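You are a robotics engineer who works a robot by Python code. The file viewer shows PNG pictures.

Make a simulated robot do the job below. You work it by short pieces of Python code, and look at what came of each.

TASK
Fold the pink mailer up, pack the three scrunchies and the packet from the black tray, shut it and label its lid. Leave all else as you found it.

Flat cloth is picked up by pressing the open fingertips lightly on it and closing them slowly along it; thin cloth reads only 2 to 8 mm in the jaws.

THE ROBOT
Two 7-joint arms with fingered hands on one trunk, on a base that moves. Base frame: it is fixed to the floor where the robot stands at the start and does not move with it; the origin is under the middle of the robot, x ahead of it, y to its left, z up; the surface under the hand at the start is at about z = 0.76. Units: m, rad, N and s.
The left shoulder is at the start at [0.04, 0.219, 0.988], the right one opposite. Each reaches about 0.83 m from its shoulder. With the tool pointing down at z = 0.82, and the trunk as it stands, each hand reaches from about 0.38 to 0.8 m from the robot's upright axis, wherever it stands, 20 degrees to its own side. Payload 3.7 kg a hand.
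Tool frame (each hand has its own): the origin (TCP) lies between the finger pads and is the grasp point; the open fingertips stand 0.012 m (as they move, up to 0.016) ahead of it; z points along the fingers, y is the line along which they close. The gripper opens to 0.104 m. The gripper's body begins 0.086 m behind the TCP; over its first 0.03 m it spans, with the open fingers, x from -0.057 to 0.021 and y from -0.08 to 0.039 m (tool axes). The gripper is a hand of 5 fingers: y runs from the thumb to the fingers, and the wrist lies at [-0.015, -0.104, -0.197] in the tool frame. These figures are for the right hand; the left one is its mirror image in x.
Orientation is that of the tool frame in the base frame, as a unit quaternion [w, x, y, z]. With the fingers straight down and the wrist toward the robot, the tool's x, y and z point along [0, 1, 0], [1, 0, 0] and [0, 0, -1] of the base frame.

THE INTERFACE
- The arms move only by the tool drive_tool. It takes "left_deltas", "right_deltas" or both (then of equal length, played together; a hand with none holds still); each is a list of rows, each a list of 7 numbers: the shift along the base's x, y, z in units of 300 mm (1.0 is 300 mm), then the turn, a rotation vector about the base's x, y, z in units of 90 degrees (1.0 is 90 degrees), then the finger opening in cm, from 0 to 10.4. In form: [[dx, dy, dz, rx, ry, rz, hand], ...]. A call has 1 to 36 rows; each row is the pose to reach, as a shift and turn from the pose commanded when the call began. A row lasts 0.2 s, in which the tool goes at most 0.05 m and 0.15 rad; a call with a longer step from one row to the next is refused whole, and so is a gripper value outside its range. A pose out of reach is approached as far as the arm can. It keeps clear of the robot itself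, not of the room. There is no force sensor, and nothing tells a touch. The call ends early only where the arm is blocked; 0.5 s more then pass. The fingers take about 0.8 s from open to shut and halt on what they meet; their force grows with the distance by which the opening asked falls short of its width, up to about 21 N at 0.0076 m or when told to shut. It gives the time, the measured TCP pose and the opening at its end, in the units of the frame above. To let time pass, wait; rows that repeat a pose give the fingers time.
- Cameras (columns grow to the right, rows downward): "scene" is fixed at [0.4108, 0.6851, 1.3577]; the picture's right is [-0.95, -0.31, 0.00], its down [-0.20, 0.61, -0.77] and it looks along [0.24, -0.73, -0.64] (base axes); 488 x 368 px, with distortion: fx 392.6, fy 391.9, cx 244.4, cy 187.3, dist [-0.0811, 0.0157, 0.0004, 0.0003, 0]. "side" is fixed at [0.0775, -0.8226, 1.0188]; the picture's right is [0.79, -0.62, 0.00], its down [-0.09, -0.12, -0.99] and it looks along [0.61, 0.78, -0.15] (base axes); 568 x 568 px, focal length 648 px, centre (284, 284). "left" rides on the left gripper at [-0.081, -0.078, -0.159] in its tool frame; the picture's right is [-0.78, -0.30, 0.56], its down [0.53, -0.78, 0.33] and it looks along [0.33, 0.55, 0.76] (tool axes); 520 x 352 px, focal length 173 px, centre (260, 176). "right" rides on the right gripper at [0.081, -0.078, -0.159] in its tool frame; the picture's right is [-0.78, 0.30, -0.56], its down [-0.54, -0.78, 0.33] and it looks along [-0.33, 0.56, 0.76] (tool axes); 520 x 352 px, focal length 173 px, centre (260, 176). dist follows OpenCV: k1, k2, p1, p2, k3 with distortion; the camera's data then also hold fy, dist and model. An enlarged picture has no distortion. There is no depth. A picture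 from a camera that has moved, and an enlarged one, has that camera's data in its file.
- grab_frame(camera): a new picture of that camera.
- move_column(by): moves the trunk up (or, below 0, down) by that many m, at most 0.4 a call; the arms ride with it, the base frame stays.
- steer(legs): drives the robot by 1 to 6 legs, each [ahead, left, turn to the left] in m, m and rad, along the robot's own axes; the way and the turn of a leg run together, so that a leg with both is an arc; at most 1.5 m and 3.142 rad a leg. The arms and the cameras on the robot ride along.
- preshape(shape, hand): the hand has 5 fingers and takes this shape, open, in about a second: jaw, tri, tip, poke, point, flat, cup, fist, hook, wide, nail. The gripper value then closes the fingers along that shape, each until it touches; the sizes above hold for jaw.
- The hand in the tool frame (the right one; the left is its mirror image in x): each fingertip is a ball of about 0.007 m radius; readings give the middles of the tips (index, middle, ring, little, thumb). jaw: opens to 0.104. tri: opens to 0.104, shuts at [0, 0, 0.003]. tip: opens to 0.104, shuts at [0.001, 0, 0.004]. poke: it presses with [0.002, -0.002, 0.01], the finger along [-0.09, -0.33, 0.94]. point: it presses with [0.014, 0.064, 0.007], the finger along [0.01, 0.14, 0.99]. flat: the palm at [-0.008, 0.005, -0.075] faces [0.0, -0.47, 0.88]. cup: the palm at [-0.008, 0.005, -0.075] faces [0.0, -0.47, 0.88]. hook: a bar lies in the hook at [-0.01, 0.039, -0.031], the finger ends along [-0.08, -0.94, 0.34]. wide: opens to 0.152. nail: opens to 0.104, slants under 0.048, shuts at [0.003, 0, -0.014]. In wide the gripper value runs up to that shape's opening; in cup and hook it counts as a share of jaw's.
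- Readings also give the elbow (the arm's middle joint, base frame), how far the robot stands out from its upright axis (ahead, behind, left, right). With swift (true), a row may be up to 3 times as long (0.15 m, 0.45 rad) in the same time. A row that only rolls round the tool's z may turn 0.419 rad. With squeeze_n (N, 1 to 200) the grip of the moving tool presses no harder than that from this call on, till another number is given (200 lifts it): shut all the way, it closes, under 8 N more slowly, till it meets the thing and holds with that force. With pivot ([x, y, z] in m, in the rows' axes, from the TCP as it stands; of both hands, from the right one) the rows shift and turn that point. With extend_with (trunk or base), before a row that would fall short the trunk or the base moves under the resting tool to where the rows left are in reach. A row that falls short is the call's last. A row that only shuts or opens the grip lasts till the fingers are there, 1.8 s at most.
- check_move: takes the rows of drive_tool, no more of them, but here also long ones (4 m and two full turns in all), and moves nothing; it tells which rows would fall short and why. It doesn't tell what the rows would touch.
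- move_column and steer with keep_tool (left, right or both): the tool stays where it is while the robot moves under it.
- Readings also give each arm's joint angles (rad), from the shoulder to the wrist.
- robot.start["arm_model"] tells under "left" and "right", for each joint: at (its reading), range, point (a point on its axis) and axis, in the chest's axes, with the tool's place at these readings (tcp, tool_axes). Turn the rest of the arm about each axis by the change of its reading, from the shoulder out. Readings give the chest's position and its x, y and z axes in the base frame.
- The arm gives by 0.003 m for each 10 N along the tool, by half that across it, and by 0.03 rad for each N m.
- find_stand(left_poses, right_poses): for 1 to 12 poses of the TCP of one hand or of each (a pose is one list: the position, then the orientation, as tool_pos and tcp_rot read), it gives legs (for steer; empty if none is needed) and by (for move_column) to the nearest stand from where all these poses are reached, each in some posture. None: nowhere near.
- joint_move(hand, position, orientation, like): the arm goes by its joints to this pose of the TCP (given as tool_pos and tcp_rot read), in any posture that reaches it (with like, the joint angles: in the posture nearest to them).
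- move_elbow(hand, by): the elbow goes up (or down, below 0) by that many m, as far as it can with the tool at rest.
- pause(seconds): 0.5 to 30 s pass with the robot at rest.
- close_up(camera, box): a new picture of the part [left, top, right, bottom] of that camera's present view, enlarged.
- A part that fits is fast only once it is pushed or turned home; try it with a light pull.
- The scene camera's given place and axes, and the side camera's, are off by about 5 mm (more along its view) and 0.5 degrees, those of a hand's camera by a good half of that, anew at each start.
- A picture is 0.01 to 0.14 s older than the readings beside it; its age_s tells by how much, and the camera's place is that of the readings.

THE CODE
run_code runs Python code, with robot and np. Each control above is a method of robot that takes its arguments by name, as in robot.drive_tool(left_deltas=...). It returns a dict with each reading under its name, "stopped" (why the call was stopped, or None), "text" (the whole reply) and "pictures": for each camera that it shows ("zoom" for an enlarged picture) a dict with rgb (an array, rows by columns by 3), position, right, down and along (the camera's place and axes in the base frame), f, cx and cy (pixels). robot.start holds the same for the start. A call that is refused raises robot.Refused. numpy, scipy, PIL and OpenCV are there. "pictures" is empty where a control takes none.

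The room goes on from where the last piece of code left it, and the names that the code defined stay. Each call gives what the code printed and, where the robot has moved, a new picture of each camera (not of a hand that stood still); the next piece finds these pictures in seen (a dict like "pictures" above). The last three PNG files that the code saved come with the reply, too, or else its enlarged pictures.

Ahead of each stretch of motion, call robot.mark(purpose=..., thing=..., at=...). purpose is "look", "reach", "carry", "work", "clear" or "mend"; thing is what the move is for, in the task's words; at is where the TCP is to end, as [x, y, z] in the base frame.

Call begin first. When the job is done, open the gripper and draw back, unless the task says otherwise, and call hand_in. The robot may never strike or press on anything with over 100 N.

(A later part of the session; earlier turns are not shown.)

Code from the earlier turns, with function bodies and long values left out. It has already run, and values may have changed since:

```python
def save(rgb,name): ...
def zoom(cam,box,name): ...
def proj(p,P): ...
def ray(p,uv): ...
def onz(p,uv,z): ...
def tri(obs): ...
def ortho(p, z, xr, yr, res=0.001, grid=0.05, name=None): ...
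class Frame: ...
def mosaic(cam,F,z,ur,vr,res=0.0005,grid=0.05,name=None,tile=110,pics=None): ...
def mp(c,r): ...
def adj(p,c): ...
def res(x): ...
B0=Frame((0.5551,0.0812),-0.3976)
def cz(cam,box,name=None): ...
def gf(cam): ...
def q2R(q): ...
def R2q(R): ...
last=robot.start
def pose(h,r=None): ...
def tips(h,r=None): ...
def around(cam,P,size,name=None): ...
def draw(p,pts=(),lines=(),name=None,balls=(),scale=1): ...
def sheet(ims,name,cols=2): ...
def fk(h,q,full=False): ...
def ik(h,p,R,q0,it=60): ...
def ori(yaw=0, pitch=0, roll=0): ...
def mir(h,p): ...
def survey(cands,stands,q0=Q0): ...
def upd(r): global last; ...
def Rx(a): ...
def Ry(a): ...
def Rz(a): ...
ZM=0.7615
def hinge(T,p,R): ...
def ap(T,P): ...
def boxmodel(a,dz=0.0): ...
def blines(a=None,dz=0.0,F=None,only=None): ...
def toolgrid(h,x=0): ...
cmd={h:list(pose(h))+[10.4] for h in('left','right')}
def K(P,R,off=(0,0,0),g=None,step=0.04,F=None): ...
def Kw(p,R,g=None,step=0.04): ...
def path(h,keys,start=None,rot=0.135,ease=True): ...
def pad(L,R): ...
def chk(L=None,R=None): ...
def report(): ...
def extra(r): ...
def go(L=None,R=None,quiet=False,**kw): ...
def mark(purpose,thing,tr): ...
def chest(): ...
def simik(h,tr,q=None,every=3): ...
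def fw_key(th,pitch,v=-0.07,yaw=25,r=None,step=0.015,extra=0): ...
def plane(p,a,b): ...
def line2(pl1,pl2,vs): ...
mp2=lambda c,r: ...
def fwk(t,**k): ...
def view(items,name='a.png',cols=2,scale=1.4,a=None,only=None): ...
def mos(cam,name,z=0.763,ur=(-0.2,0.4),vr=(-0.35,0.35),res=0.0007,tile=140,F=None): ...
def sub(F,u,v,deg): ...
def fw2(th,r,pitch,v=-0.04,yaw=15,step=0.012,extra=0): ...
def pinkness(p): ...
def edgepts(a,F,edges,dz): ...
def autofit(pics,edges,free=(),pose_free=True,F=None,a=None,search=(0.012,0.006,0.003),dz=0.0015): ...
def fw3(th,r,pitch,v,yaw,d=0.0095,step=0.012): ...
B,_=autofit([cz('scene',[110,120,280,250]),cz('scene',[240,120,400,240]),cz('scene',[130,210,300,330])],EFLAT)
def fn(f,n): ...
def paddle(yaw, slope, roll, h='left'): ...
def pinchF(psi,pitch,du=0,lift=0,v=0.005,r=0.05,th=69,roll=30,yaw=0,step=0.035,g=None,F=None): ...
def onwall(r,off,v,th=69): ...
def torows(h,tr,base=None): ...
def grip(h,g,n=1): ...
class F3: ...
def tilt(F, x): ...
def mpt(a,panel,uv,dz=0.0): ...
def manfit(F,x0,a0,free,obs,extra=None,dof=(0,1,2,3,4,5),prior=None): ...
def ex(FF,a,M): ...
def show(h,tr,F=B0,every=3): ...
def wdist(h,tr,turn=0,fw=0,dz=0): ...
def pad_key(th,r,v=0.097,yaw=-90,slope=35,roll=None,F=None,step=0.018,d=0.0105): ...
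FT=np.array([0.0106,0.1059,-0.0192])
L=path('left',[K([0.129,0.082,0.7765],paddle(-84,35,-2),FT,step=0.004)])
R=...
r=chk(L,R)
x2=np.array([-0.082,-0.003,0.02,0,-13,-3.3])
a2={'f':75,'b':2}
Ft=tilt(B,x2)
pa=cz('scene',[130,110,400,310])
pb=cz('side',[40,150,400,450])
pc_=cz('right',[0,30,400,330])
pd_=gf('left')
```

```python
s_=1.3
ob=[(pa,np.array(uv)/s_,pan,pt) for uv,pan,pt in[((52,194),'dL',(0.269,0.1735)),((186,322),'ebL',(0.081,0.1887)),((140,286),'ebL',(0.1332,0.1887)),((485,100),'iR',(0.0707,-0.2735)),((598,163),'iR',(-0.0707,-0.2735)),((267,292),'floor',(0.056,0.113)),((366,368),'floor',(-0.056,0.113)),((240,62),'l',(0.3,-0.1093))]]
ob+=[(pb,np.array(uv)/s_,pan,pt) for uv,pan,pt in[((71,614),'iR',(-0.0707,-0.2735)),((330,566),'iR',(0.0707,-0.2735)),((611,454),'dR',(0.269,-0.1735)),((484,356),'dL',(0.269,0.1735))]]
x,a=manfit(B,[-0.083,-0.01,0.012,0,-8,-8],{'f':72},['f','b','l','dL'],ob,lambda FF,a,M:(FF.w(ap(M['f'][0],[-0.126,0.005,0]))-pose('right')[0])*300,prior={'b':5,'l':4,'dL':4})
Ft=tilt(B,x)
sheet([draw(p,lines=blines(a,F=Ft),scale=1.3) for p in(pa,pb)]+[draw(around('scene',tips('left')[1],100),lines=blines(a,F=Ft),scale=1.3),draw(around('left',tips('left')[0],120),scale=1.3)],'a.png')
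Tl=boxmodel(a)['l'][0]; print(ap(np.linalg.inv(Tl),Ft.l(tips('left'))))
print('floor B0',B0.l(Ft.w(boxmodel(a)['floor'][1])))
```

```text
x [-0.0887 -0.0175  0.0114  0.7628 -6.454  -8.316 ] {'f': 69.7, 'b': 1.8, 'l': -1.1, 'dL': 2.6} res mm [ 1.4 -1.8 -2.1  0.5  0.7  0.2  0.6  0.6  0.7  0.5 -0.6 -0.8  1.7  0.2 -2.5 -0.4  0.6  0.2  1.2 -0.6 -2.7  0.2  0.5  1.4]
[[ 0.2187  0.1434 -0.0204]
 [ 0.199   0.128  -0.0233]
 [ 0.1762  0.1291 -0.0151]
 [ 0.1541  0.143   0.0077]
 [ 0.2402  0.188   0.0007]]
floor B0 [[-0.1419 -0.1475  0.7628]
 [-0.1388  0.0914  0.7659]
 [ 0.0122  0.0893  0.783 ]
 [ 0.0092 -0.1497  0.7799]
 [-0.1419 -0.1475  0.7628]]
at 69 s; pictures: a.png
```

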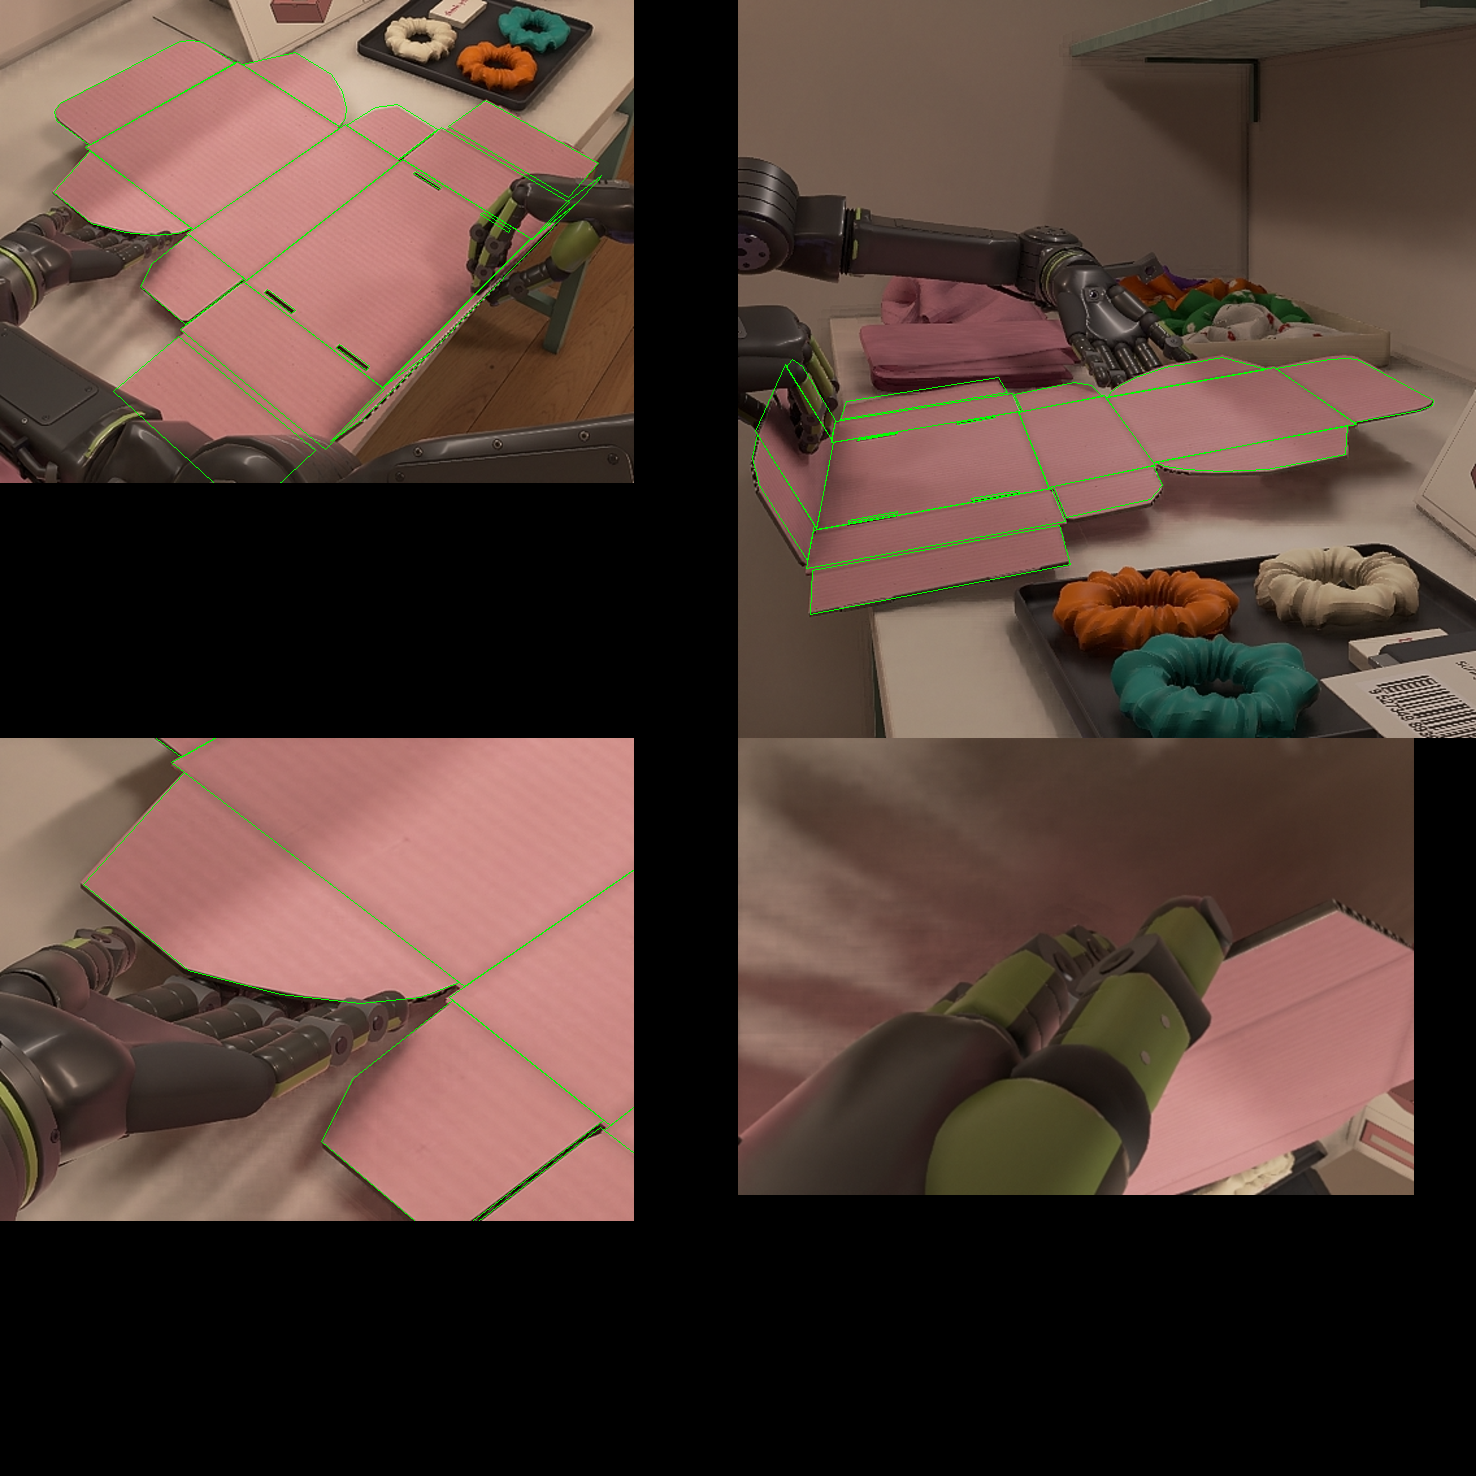

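```python
B=sub(B0,-0.0648,-0.029,-0.82)
def IXg(g,h='right'): return mir(h,[0.006,g/200+0.0068,0.0035])
def THg(g): return np.array([0,-g/200-0.0075,0.002])
p0,R0,_=cmd['right']
k1=Kw(p0,R0,g=3.0); k1['gs']=3.5
keys=[k1,K([-0.052,0.04,0.828],ori(6,15,18),IXg(6.5),g=6.5,step=0.02),K([-0.016,0.088,0.795],ori(15,6,3),IXg(10),g=10,step=0.02),K([-0.013,0.092,0.777],ori(15,5,0),IXg(10),g=10,step=0.012),K([-0.013,0.092,0.763],ori(15,4,0),IXg(10),g=10,step=0.008)]
R=path('right',keys)
for p,Rr,g in R: print(np.round(B.l(p+Rr@IXg(g)),3),np.round(B.l(p+Rr@THg(g)),3),round(g,1))
r=chk(None,R)
```

```text
[-0.082  0.018  0.814] [-0.112  0.007  0.798] 2.0
[-0.069  0.023  0.82 ] [-0.122  0.01   0.799] 4.3
[-0.055  0.037  0.828] [-0.127  0.023  0.807] 6.1
[-0.04   0.056  0.822] [-0.127  0.036  0.803] 7.7
[-0.024  0.079  0.806] [-0.124  0.049  0.791] 9.1
[-0.015  0.09   0.79 ] [-0.123  0.054  0.78 ] 10.0
[-0.013  0.092  0.777] [-0.122  0.057  0.769] 10.0
[-0.013  0.092  0.767] [-0.122  0.057  0.76 ] 10.0
[-0.013  0.092  0.763] [-0.122  0.057  0.757] 10.0
9 rows; every row is in reach
right fingertips at the last pose, as now bent (base frame): [[0.457, 0.174, 0.758], [0.454, 0.16, 0.758], [0.45, 0.143, 0.762], [0.447, 0.128, 0.775], [0.443, 0.171, 0.759]]
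at 69 s; pictures: scene, side
```

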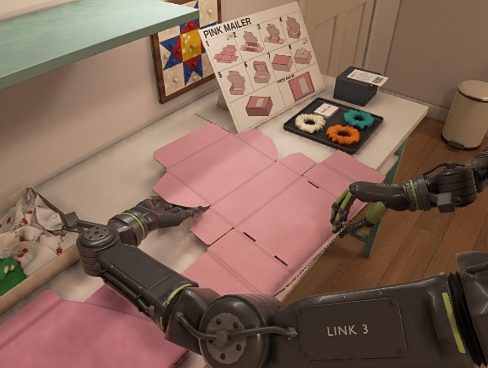

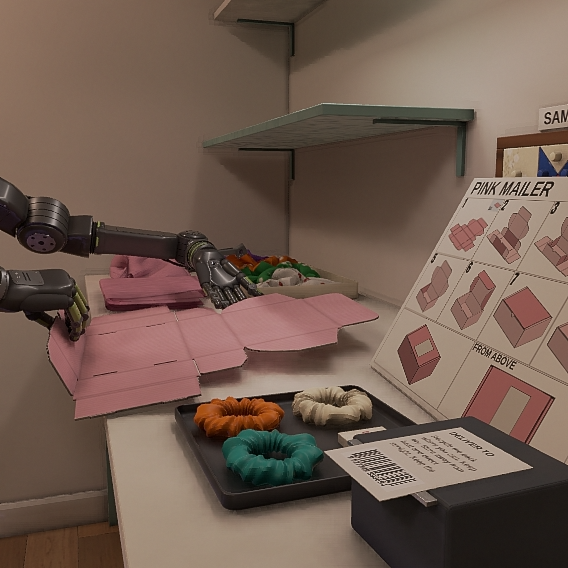

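```python
keys=[K([-0.054,0.04,0.828],ori(6,16,18),IXg(7),g=7,step=0.02),K([-0.019,0.086,0.797],ori(15,9,3),IXg(10.4),g=10.4,step=0.02),K([-0.016,0.092,0.777],ori(15,7,0),IXg(10.4),g=10.4,step=0.012),K([-0.015,0.092,0.7625],ori(15,4,0),IXg(10.4),g=10.4,step=0.008)]
R=grip('right',3.0); R=R+path('right',keys,start=R[0])
mark('reach','hold the floor of the pink mailer',R)
go(None,R,squeeze_n=200)
print(B.l(tips('right')))
ANG={'f':70,'b':16}
pa=cz('scene',[130,110,400,310]); pb=cz('side',[40,150,400,450])
sheet([draw(p,lines=blines(),scale=1.4) for p in(pa,pb)],'a.png')
```

```text
>> right joints allow a turn about the tool's z of: [0.524, -4.363]
left tcp [0.2037 0.1622 0.879 ] err mm [-2.2 -1.1 -0.2] rot [ 0.001 -0.008  0.002] w 0.0 q [ 0.94  0.44 -0.65  0.63  2.2  -1.32  1.49] elb [-0.16  0.35  0.94]
right tcp [-0.0707  0.0718  0.7688] err mm [-0.4  0.9  6.9] rot [ 0.008 -0.027 -0.   ] w 0.0965 q [ 0.66  0.16 -1.3   2.05  0.03 -1.71  1.12] elb [-0.2  -0.25  0.85]
[[-0.0171  0.0924  0.7708]
 [-0.0105  0.0764  0.7718]
 [-0.0065  0.0601  0.7736]
 [-0.0075  0.0437  0.7933]
 [-0.1275  0.0563  0.7619]]
at 72 s; pictures: scene, right, side, a.png
```

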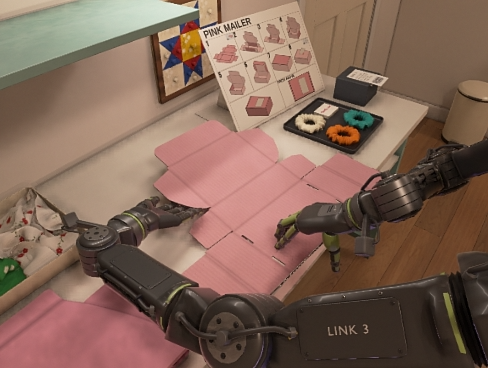

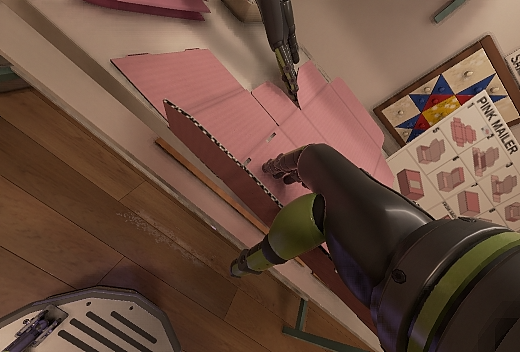

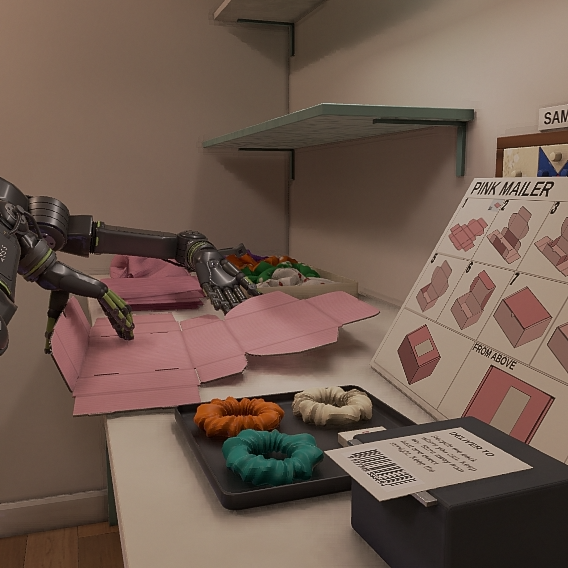

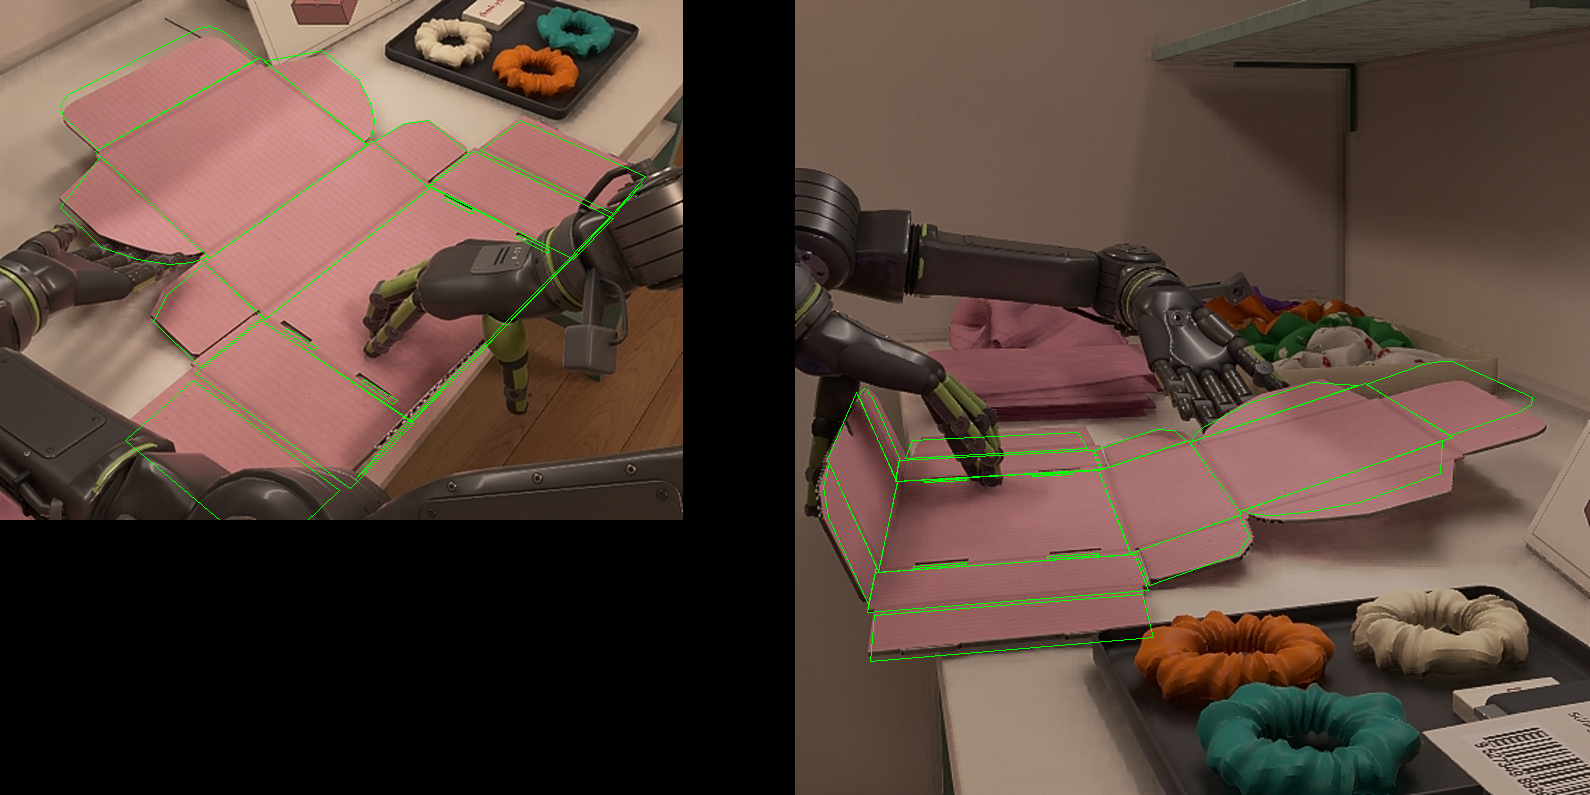

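```python
p1=cz('scene',[270,140,370,215]); p2=cz('scene',[185,190,295,280]); p3=cz('side',[60,330,220,430]); p4=cz('right',[100,30,330,190])
sheet([draw(p,lines=blines(dz=0.0015),scale=1.5) for p in(p1,p2,p3,p4)],'a.png')
```

```text
at 75 s; pictures: a.png
```

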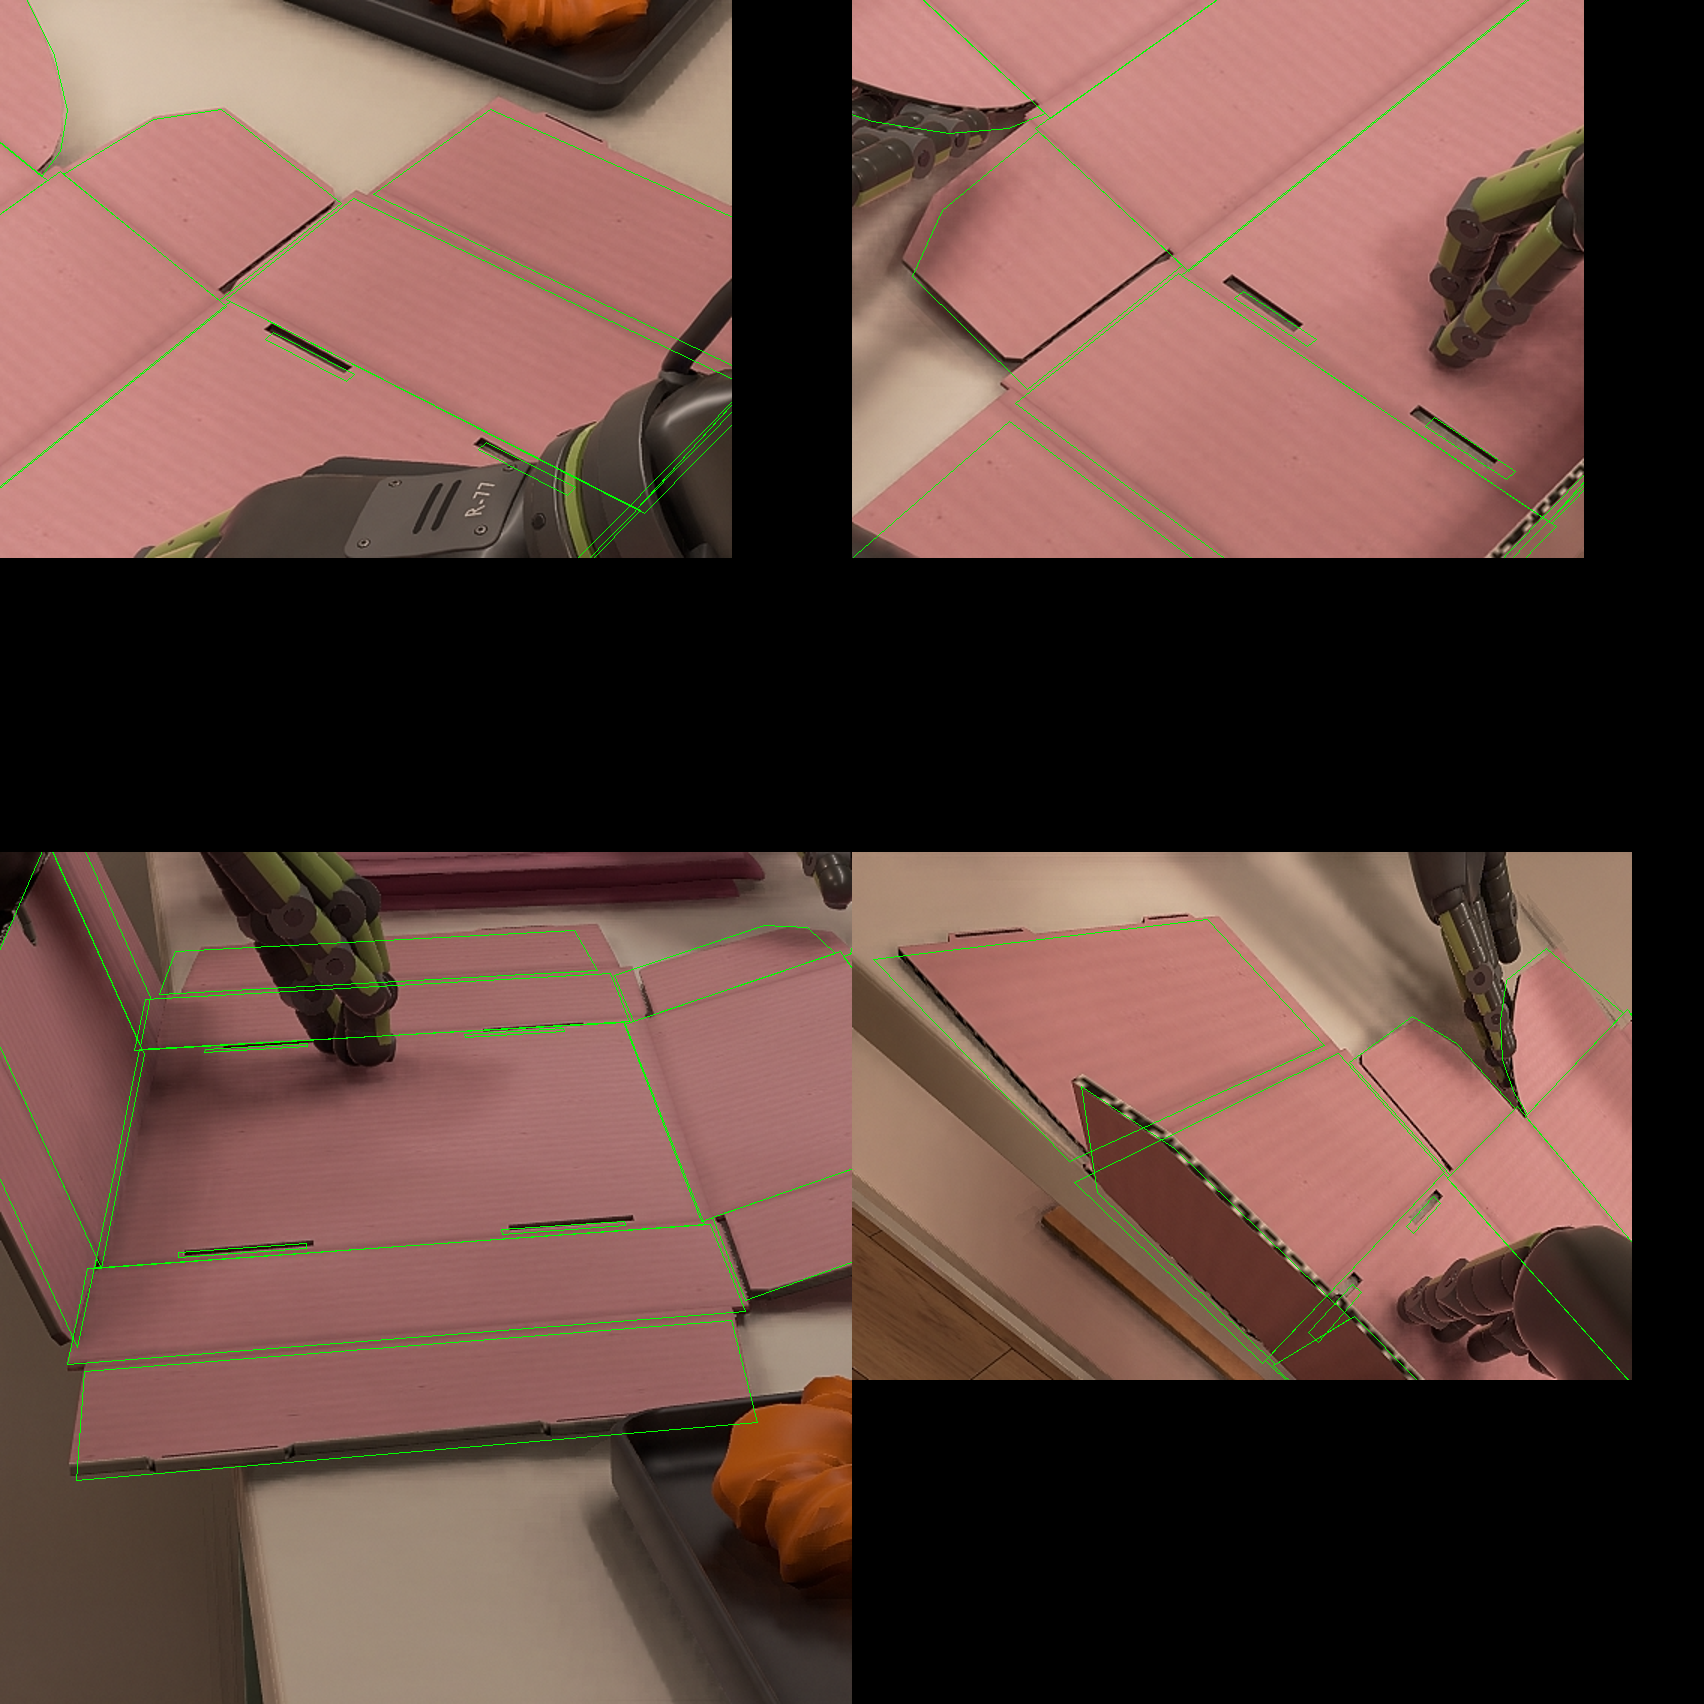

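```python
s_=1.5
def OB(p,s,lst): return [(p,np.array(uv)/s,pan,pt) for uv,pan,pt in lst]
ob=OB(p1,s_,[((268,328),'floor',(0.056,-0.1133)),((350,369),'floor',(0.0245,-0.1133)),((477,441),'floor',(-0.0245,-0.1133)),((496,98),'iR',(0.0707,-0.2735))])
ob+=OB(p2,s_,[((376,280),'floor',(0.056,0.1133)),((445,328),'floor',(0.0245,0.1133)),((562,410),'floor',(-0.0245,0.1133)),((641,466),'floor',(-0.056,0.1133)),((149,384),'oL',(0.0776,0.195))])
ob+=OB(p3,s_,[((186,401),'floor',(-0.056,-0.1133)),((313,391),'floor',(-0.0245,-0.1133)),((510,376),'floor',(0.0245,-0.1133)),((633,367),'floor',(0.056,-0.1133)),((70,611),'iR',(-0.0707,-0.2735))])
ob+=OB(p4,s_,[((46,95),'iL',(-0.0707,0.2735)),((366,63),'iL',(0.0707,0.2735))])
x,a=manfit(B,np.zeros(6),ANG,['oR','oL'],ob)
B=sub(B,x[0],x[1],x[5]); print(B0.l(B.o),np.degrees(B.th-B0.th)); print(B.l(tips('left'))); print(B.l(tips('right')))
print(B.l(cmd['left'][0]+cmd['left'][1]@FT), B.R.T@cmd['left'][1]@np.array([0,0.883,0.469]))
```

```text
x [ 0.0035  0.0005  0.0033  0.3637 -0.6017 -0.9378] {'oR': 1.5, 'oL': -0.8} res mm [-0.5  0.4 -1.1  1.1 -0.   0.5 -0.2  0.1 -0.1 -0.1  0.6  0.3  0.4 -0.   0.5 -0.3  0.1  0.4 -0.1 -0.5  0.1 -0.4 -0.4 -0.4 -0.4 -0.5  0.2 -0.1  0.1
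  0.6  1.7 -0.1]
[-0.0612 -0.0285  0.    ] -1.7577859693024191
[[0.213  0.1471 0.7818]
 [0.1942 0.1315 0.7762]
 [0.1709 0.1338 0.7797]
 [0.1441 0.1446 0.7991]
 [0.2309 0.1917 0.8062]]
[[-0.0222  0.0915  0.7708]
 [-0.0153  0.0756  0.7718]
 [-0.011   0.0594  0.7736]
 [-0.0118  0.043   0.7933]
 [-0.132   0.0536  0.7619]]
[0.1954 0.1325 0.7765] [ 0.2154 -0.7902 -0.5735]
at 75 s; pictures: none, as the robot has not moved
```

```python
IXF=np.array([-0.0118,0.0961,-0.025])
def pk(th,r,v,yaw,roll,slope=35,step=0.02,d=0.0105):
    t=np.radians(th)
    return K([0.076+r*np.cos(t)+d*np.sin(t),v,ZM+r*np.sin(t)-d*np.cos(t)],paddle(yaw,slope,roll),IXF,step=step)
PK=[(25,0.138,0.140,-76,20),(45,0.135,0.127,-79,46),(62,0.125,0.112,-85,70),(78,0.108,0.102,-92,88),(92,0.088,0.098,-96,102),(106,0.070,0.098,-96,116),(120,0.064,0.098,-94,130),(137,0.062,0.098,-92,144)]
La=path('left',[pk(*k) for k in PK[:5]]); Lb=path('left',[pk(*k) for k in PK[5:]],start=La[-1])
print(wdist('left',La+Lb))
pI=B.l(cmd['right'][0]+cmd['right'][1]@IXg(10.4)); print(pI)
Rr=B.R.T@cmd['right'][1]
R=path('right',[K(pI+(np.array([0.006,0,-0.001]))*s,Rr,IXg(g),g=g,step=0.007) for s,g in((0.33,9),(0.67,7.6),(1,6.2))])
for p,Rq,g in R: print(np.round(B.l(p+Rq@IXg(g)),3),np.round(B.l(p+Rq@THg(g)),3),round(g,1))
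r=chk(La+Lb,R)
```

```text
[0.599 0.602 0.605 0.607 0.607 0.605 0.605 0.607 0.607 0.607 0.606 0.606 0.604 0.602 0.598 0.596 0.592 0.582 0.569 0.554 0.537 0.527]
[-0.02    0.0912  0.7625]
[-0.019  0.091  0.762] [-0.124  0.055  0.756] 9.7
[-0.017  0.091  0.762] [-0.109  0.059  0.757] 8.3
[-0.015  0.091  0.762] [-0.094  0.062  0.757] 6.9
[-0.014  0.091  0.762] [-0.086  0.064  0.758] 6.2
22 rows; every row is in reach
left fingertips at the last pose, as now bent (base frame): [[0.561, 0.152, 0.813], [0.577, 0.142, 0.795], [0.6, 0.148, 0.79], [0.627, 0.167, 0.792], [0.553, 0.186, 0.853]]
right fingertips at the last pose, as now bent (base frame): [[0.532, 0.164, 0.763], [0.531, 0.147, 0.762], [0.529, 0.13, 0.765], [0.522, 0.116, 0.785], [0.415, 0.176, 0.757]]
at 77 s; pictures: scene, side
```

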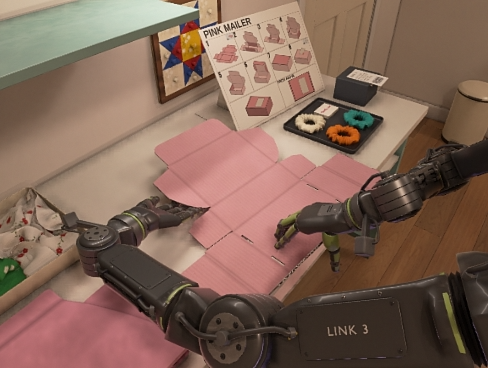

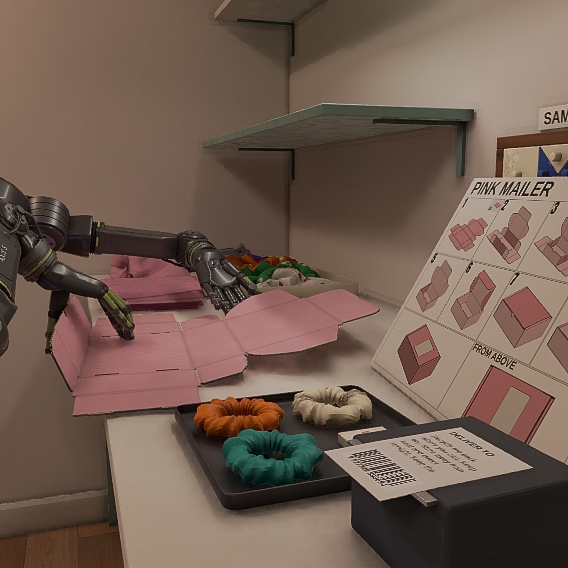

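```python
def pk(th,r,v,yaw,roll,slope=37,step=0.02,d=0.0105):
    t=np.radians(th)
    return K([0.076+r*np.cos(t)+d*np.sin(t),v,ZM+r*np.sin(t)-d*np.cos(t)],paddle(yaw,slope,roll),IXF,step=step)
PK=[(25,0.138,0.140,-75,20),(45,0.135,0.127,-78,46),(62,0.125,0.112,-84,70),(78,0.108,0.102,-91,88),(92,0.088,0.098,-96,102),(106,0.070,0.098,-96,116),(120,0.064,0.098,-94,130),(137,0.062,0.098,-92,144)]
La=path('left',[pk(*k) for k in PK[:4]])
La=[list(cmd['left'])]*2+La
mark('work','fold the back wall of the pink mailer up',La)
go(La,R)
print(B.l(tips('left'))); print(B.l(tips('right')))
ANG={'f':85,'b':66,'l':20,'dL':20}
pa=cz('scene',[130,60,400,300]); pb=cz('side',[30,150,330,450])
sheet([draw(p,lines=blines(),scale=1.4) for p in(pa,pb)],'a.png')
```

```text
>> left joints allow a turn about the tool's z of: [0.349, -1.047]
  >> right joints allow a turn about the tool's z of: [0.524, -4.189]
left tcp [0.0414 0.1676 0.9024] err mm [-0.9  0.4  1. ] rot [-0.008 -0.002 -0.001] w 0.0959 q [ 1.2   0.37 -0.81  0.6   1.84 -2.    0.08] elb [-0.12  0.32  1.  ]
right tcp [-0.0452  0.0757  0.7714] err mm [3.7 0.8 9. ] rot [ 0.011 -0.03   0.001] w 0.0625 q [ 0.7   0.15 -1.25  1.96  0.06 -1.65  1.09] elb [-0.18 -0.25  0.86]
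[[0.1067 0.1019 0.8664]
 [0.1074 0.1073 0.8421]
 [0.1075 0.1266 0.8296]
 [0.1015 0.161  0.829 ]
 [0.1095 0.1222 0.9164]]
[[-0.0152  0.0911  0.7708]
 [-0.0112  0.0743  0.7717]
 [-0.0128  0.0568  0.7744]
 [-0.0079  0.0428  0.786 ]
 [-0.0863  0.0646  0.7647]]
at 81 s; pictures: scene, right, left, side, a.png
```

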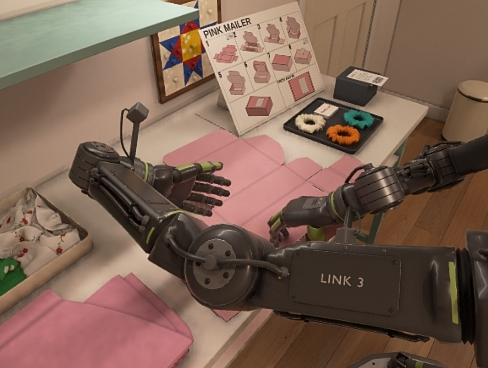

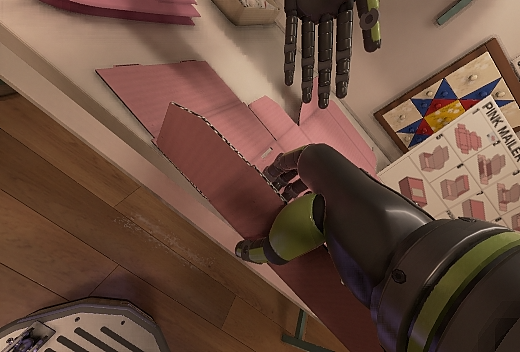

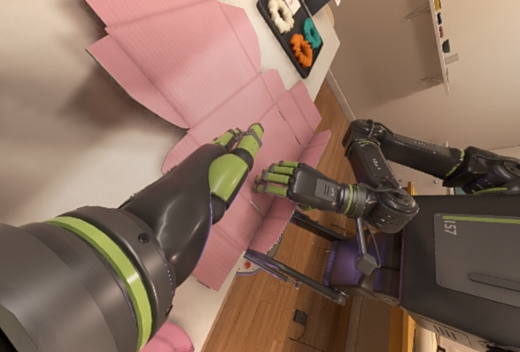

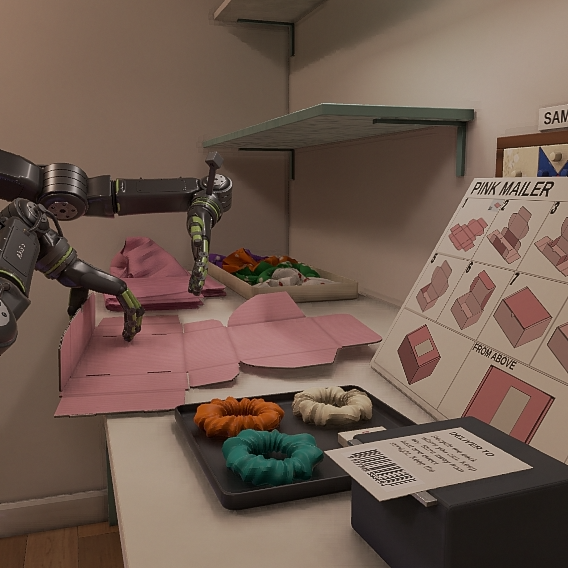

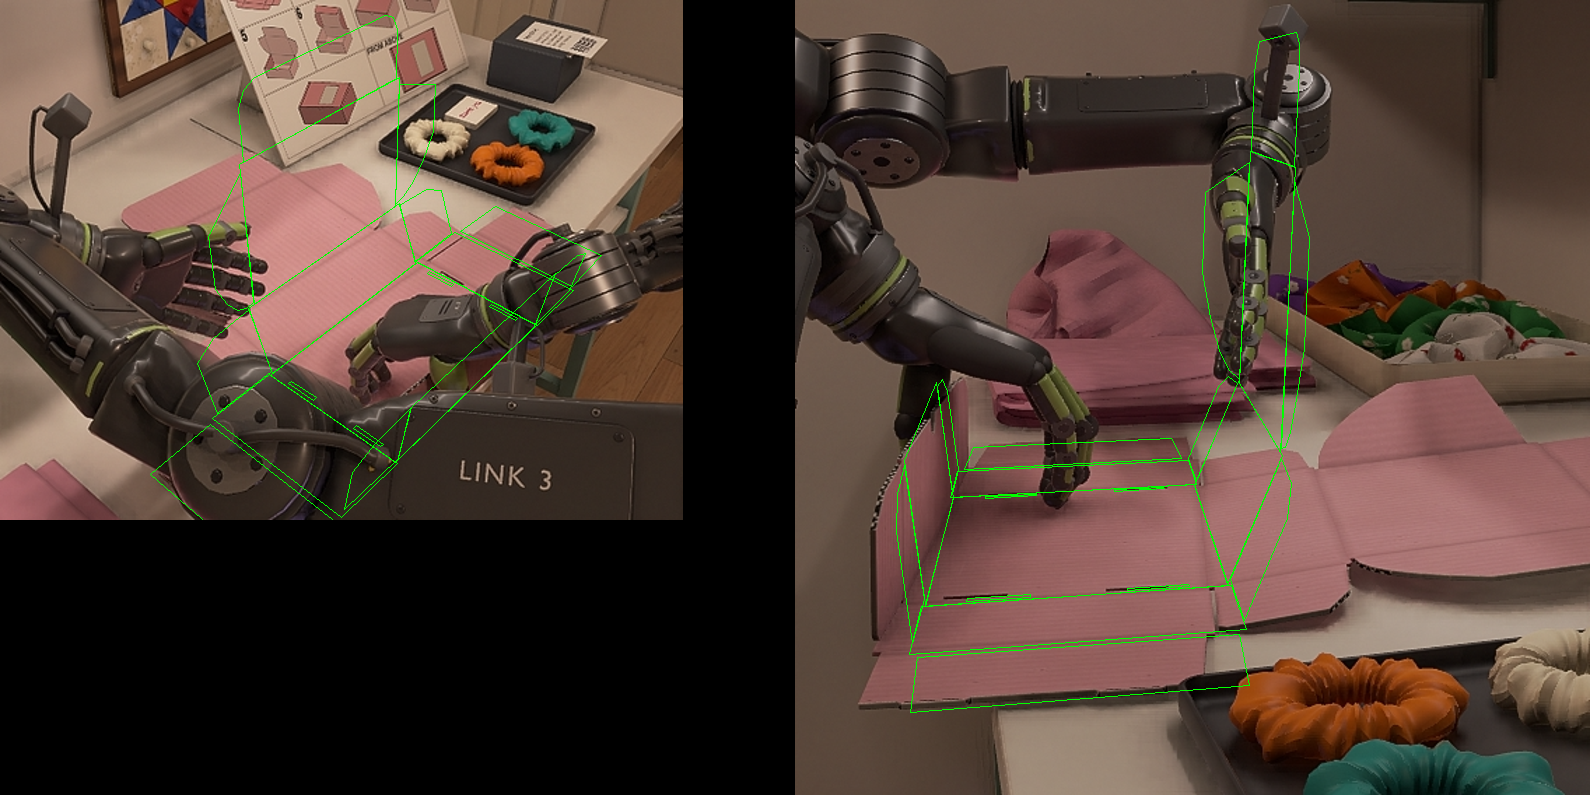

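```python
Bp=B
B=sub(B,-0.004,0.0,-4.5); ANG={'f':92,'b':12,'l':-3,'dL':35}
p1=cz('left',[70,0,350,190]); p2=cz('left',[140,110,400,290]); p3=cz('side',[40,280,230,430]); p4=cz('side',[200,270,400,420]); p5=cz('right',[85,30,330,200]); p6=cz('scene',[155,120,385,250])
sheet([draw(p,lines=blines(dz=0.0015),scale=1.4) for p in(p1,p2,p5,p6)],'a.png'); sheet([draw(p,lines=blines(dz=0.0015),scale=1.4) for p in(p3,p4)],'b.png')
```

```text
at 81 s; pictures: a.png, b.png
```

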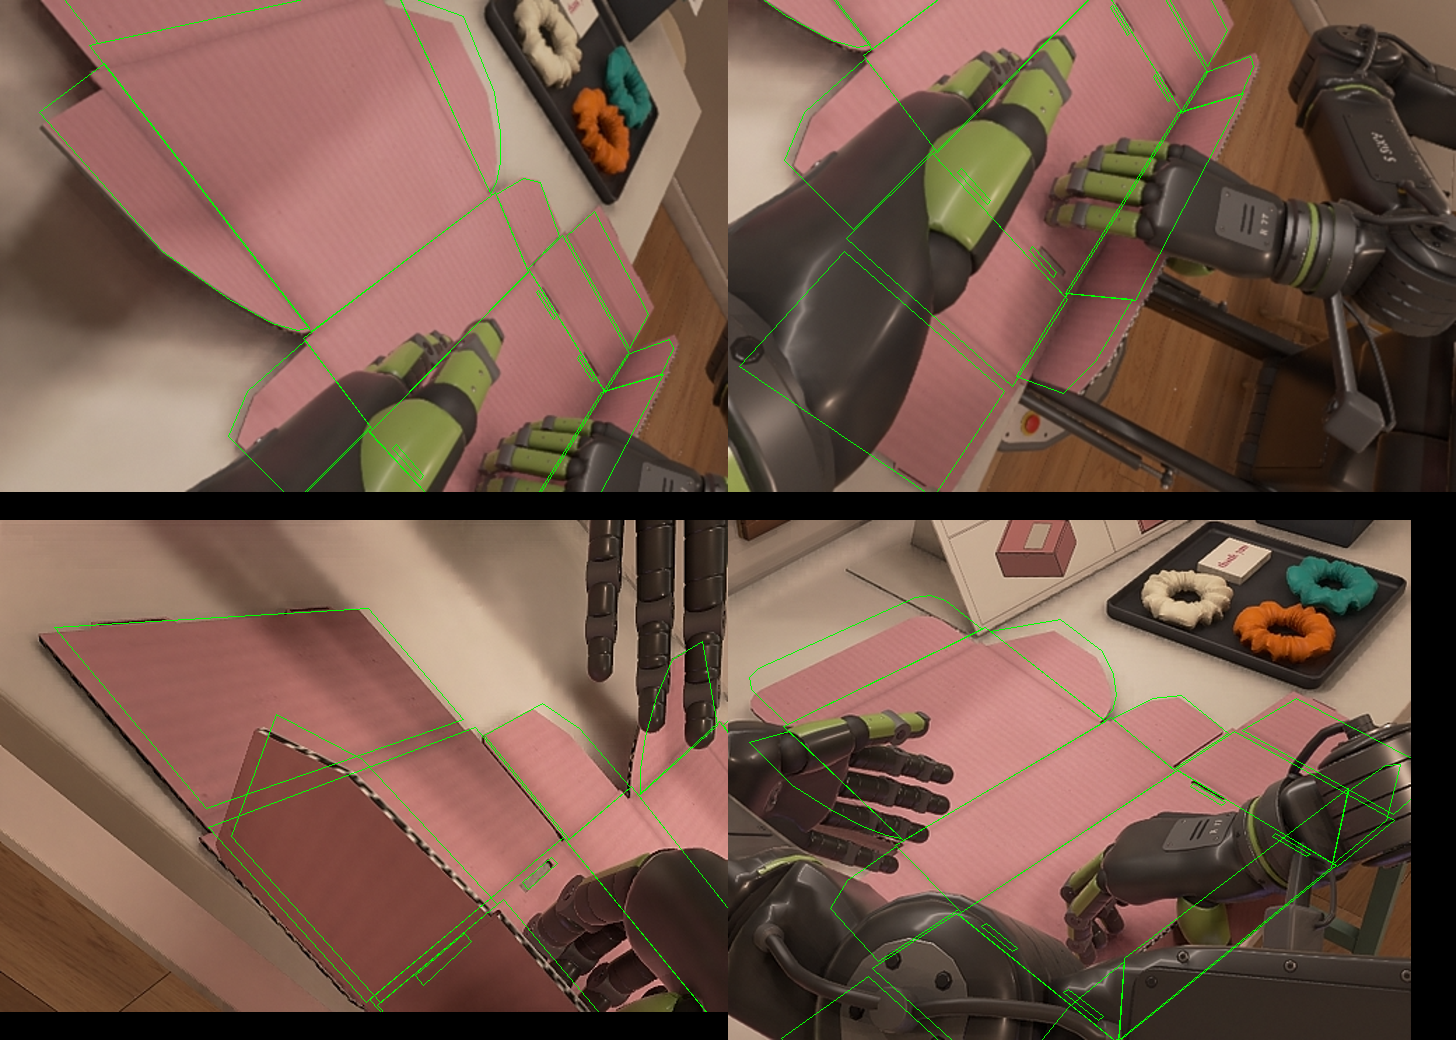

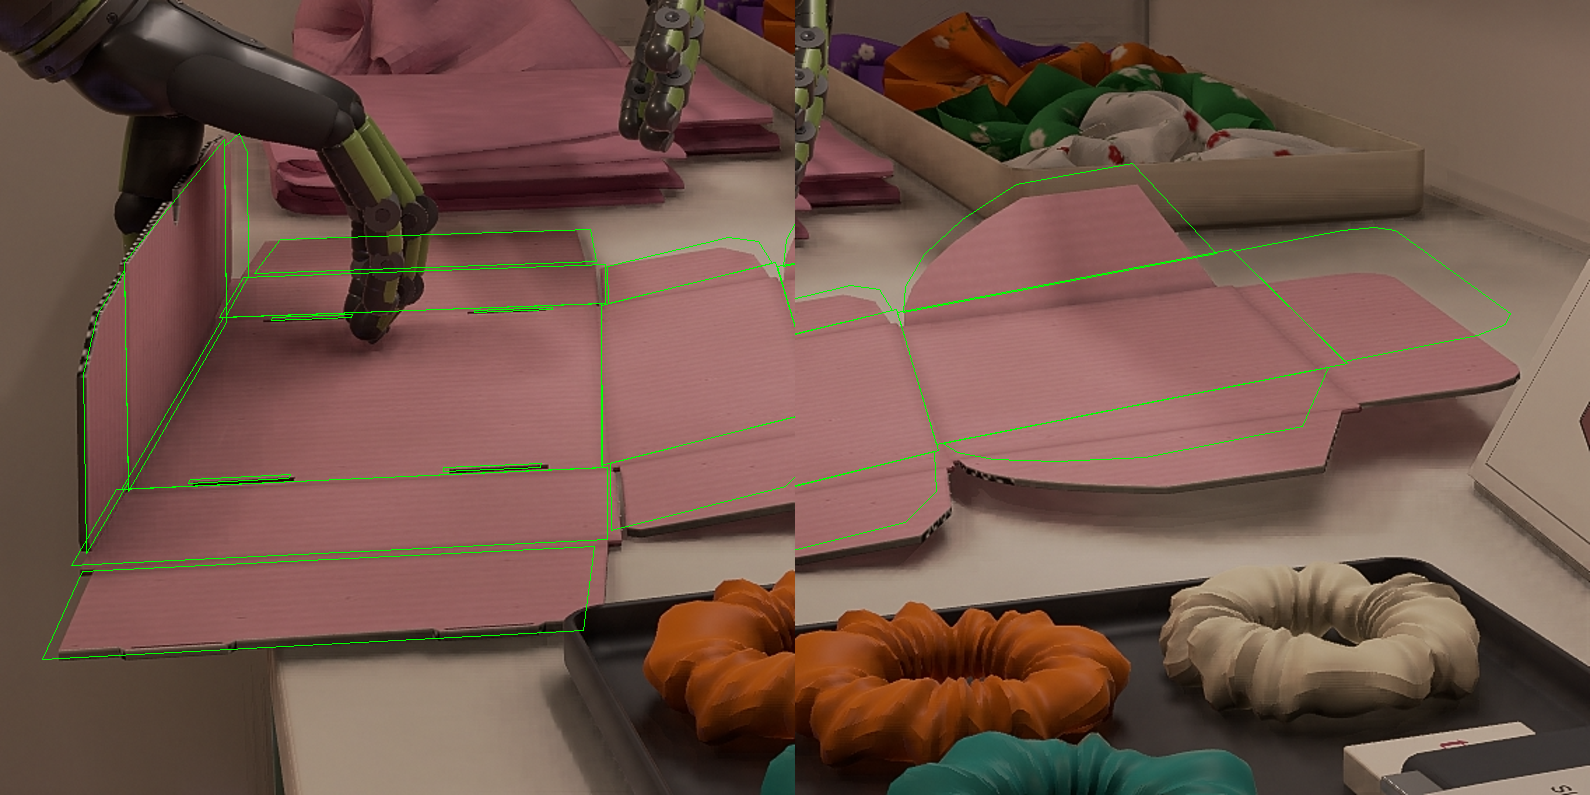

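```python
s_=1.4
ob=OB(p4,s_,[((342,185),'dL',(0.269,0.1735)),((235,197),'dL',(0.215,0.1735)),((437,286),'l',(0.3,0.1093)),((565,408),'l',(0.3,-0.1093)),((529,467),'dR',(0.269,-0.1735)),((370,488),'dR',(0.215,-0.1735))])
ob+=OB(p3,s_,[((57,652),'iR',(-0.0707,-0.2735)),((191,481),'floor',(-0.056,-0.1133)),((293,477),'floor',(-0.0245,-0.1133)),((449,470),'floor',(0.0245,-0.1133)),((548,467),'floor',(0.056,-0.1133)),((621,541),'oR',(0.0776,-0.195))])
ob+=OB(p1,s_,[((41,128),'dL',(0.269,0.1735)),((438,22),'dR',(0.269,-0.1735)),((540,183),'ebR',(0.1332,-0.1887))])
ob+=OB(p5,s_,[((40,115),'iL',(-0.0707,0.2735)),((366,88),'iL',(0.0707,0.2735))])
ob+=OB(p6,s_,[((567,173),'iR',(0.0707,-0.2735)),((326,111),'dR',(0.269,-0.1735))])
x,a=manfit(B,np.zeros(6),ANG,['b','l','dL','dR','oR','oL'],ob)
B=sub(B,x[0],x[1],x[5]); print(B0.l(B.o),np.degrees(B.th-B0.th)); print(B.l(tips('right')))
ANG=a
M=boxmodel(a); print(M['l'][1]); print(M['dL'][1]); print('iR in B0',B0.l(B.w(M['iR'][1])))
```

```text
x [ 0.0002 -0.0036  0.0022 -0.1819  0.3096  1.1682] {'b': 9.0, 'l': -4.9, 'dL': 39.8, 'dR': -1.5, 'oR': 0.4, 'oL': 1.1} res mm [ 0.1  0.4 -4.2  0.1 -0.3  0.8 -0.7  0.1 -1.9  0.9 -1.4 -0.   1.   0.5  1.3  0.   1.  -0.2  0.5 -0.2  0.1 -0.7  0.2 -1.5 -0.6 -1.2  7.1  2.8 -3.7
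 -4.1  1.8 -0.5 -0.2  0.3 -2.2 -0.2 -0.5  1.6]
[-0.0655 -0.032   0.    ] -5.0896225241802755
[[-0.0166  0.094   0.7708]
 [-0.0116  0.0774  0.7717]
 [-0.0122  0.0599  0.7744]
 [-0.0065  0.0461  0.786 ]
 [-0.086   0.0633  0.7647]]
[[ 0.1491 -0.1093  0.773 ]
 [ 0.2987 -0.1093  0.7837]
 [ 0.2987  0.1093  0.7837]
 [ 0.1491  0.1093  0.773 ]
 [ 0.1491 -0.1093  0.773 ]]
[[0.1516 0.1093 0.7732]
 [0.1544 0.1206 0.7828]
 [0.1646 0.1337 0.7945]
 [0.1838 0.1467 0.8067]
 [0.211  0.1586 0.8186]
 [0.2649 0.1586 0.8225]
 [0.2917 0.1093 0.7832]
 [0.1516 0.1093 0.7732]]
iR in B0 [[-0.1565 -0.2259  0.7621]
 [-0.1601 -0.2982  0.7626]
 [-0.0193 -0.3107  0.7626]
 [-0.0101 -0.2389  0.7621]
 [-0.1565 -0.2259  0.7621]]
at 81 s; pictures: none, as the robot has not moved
```

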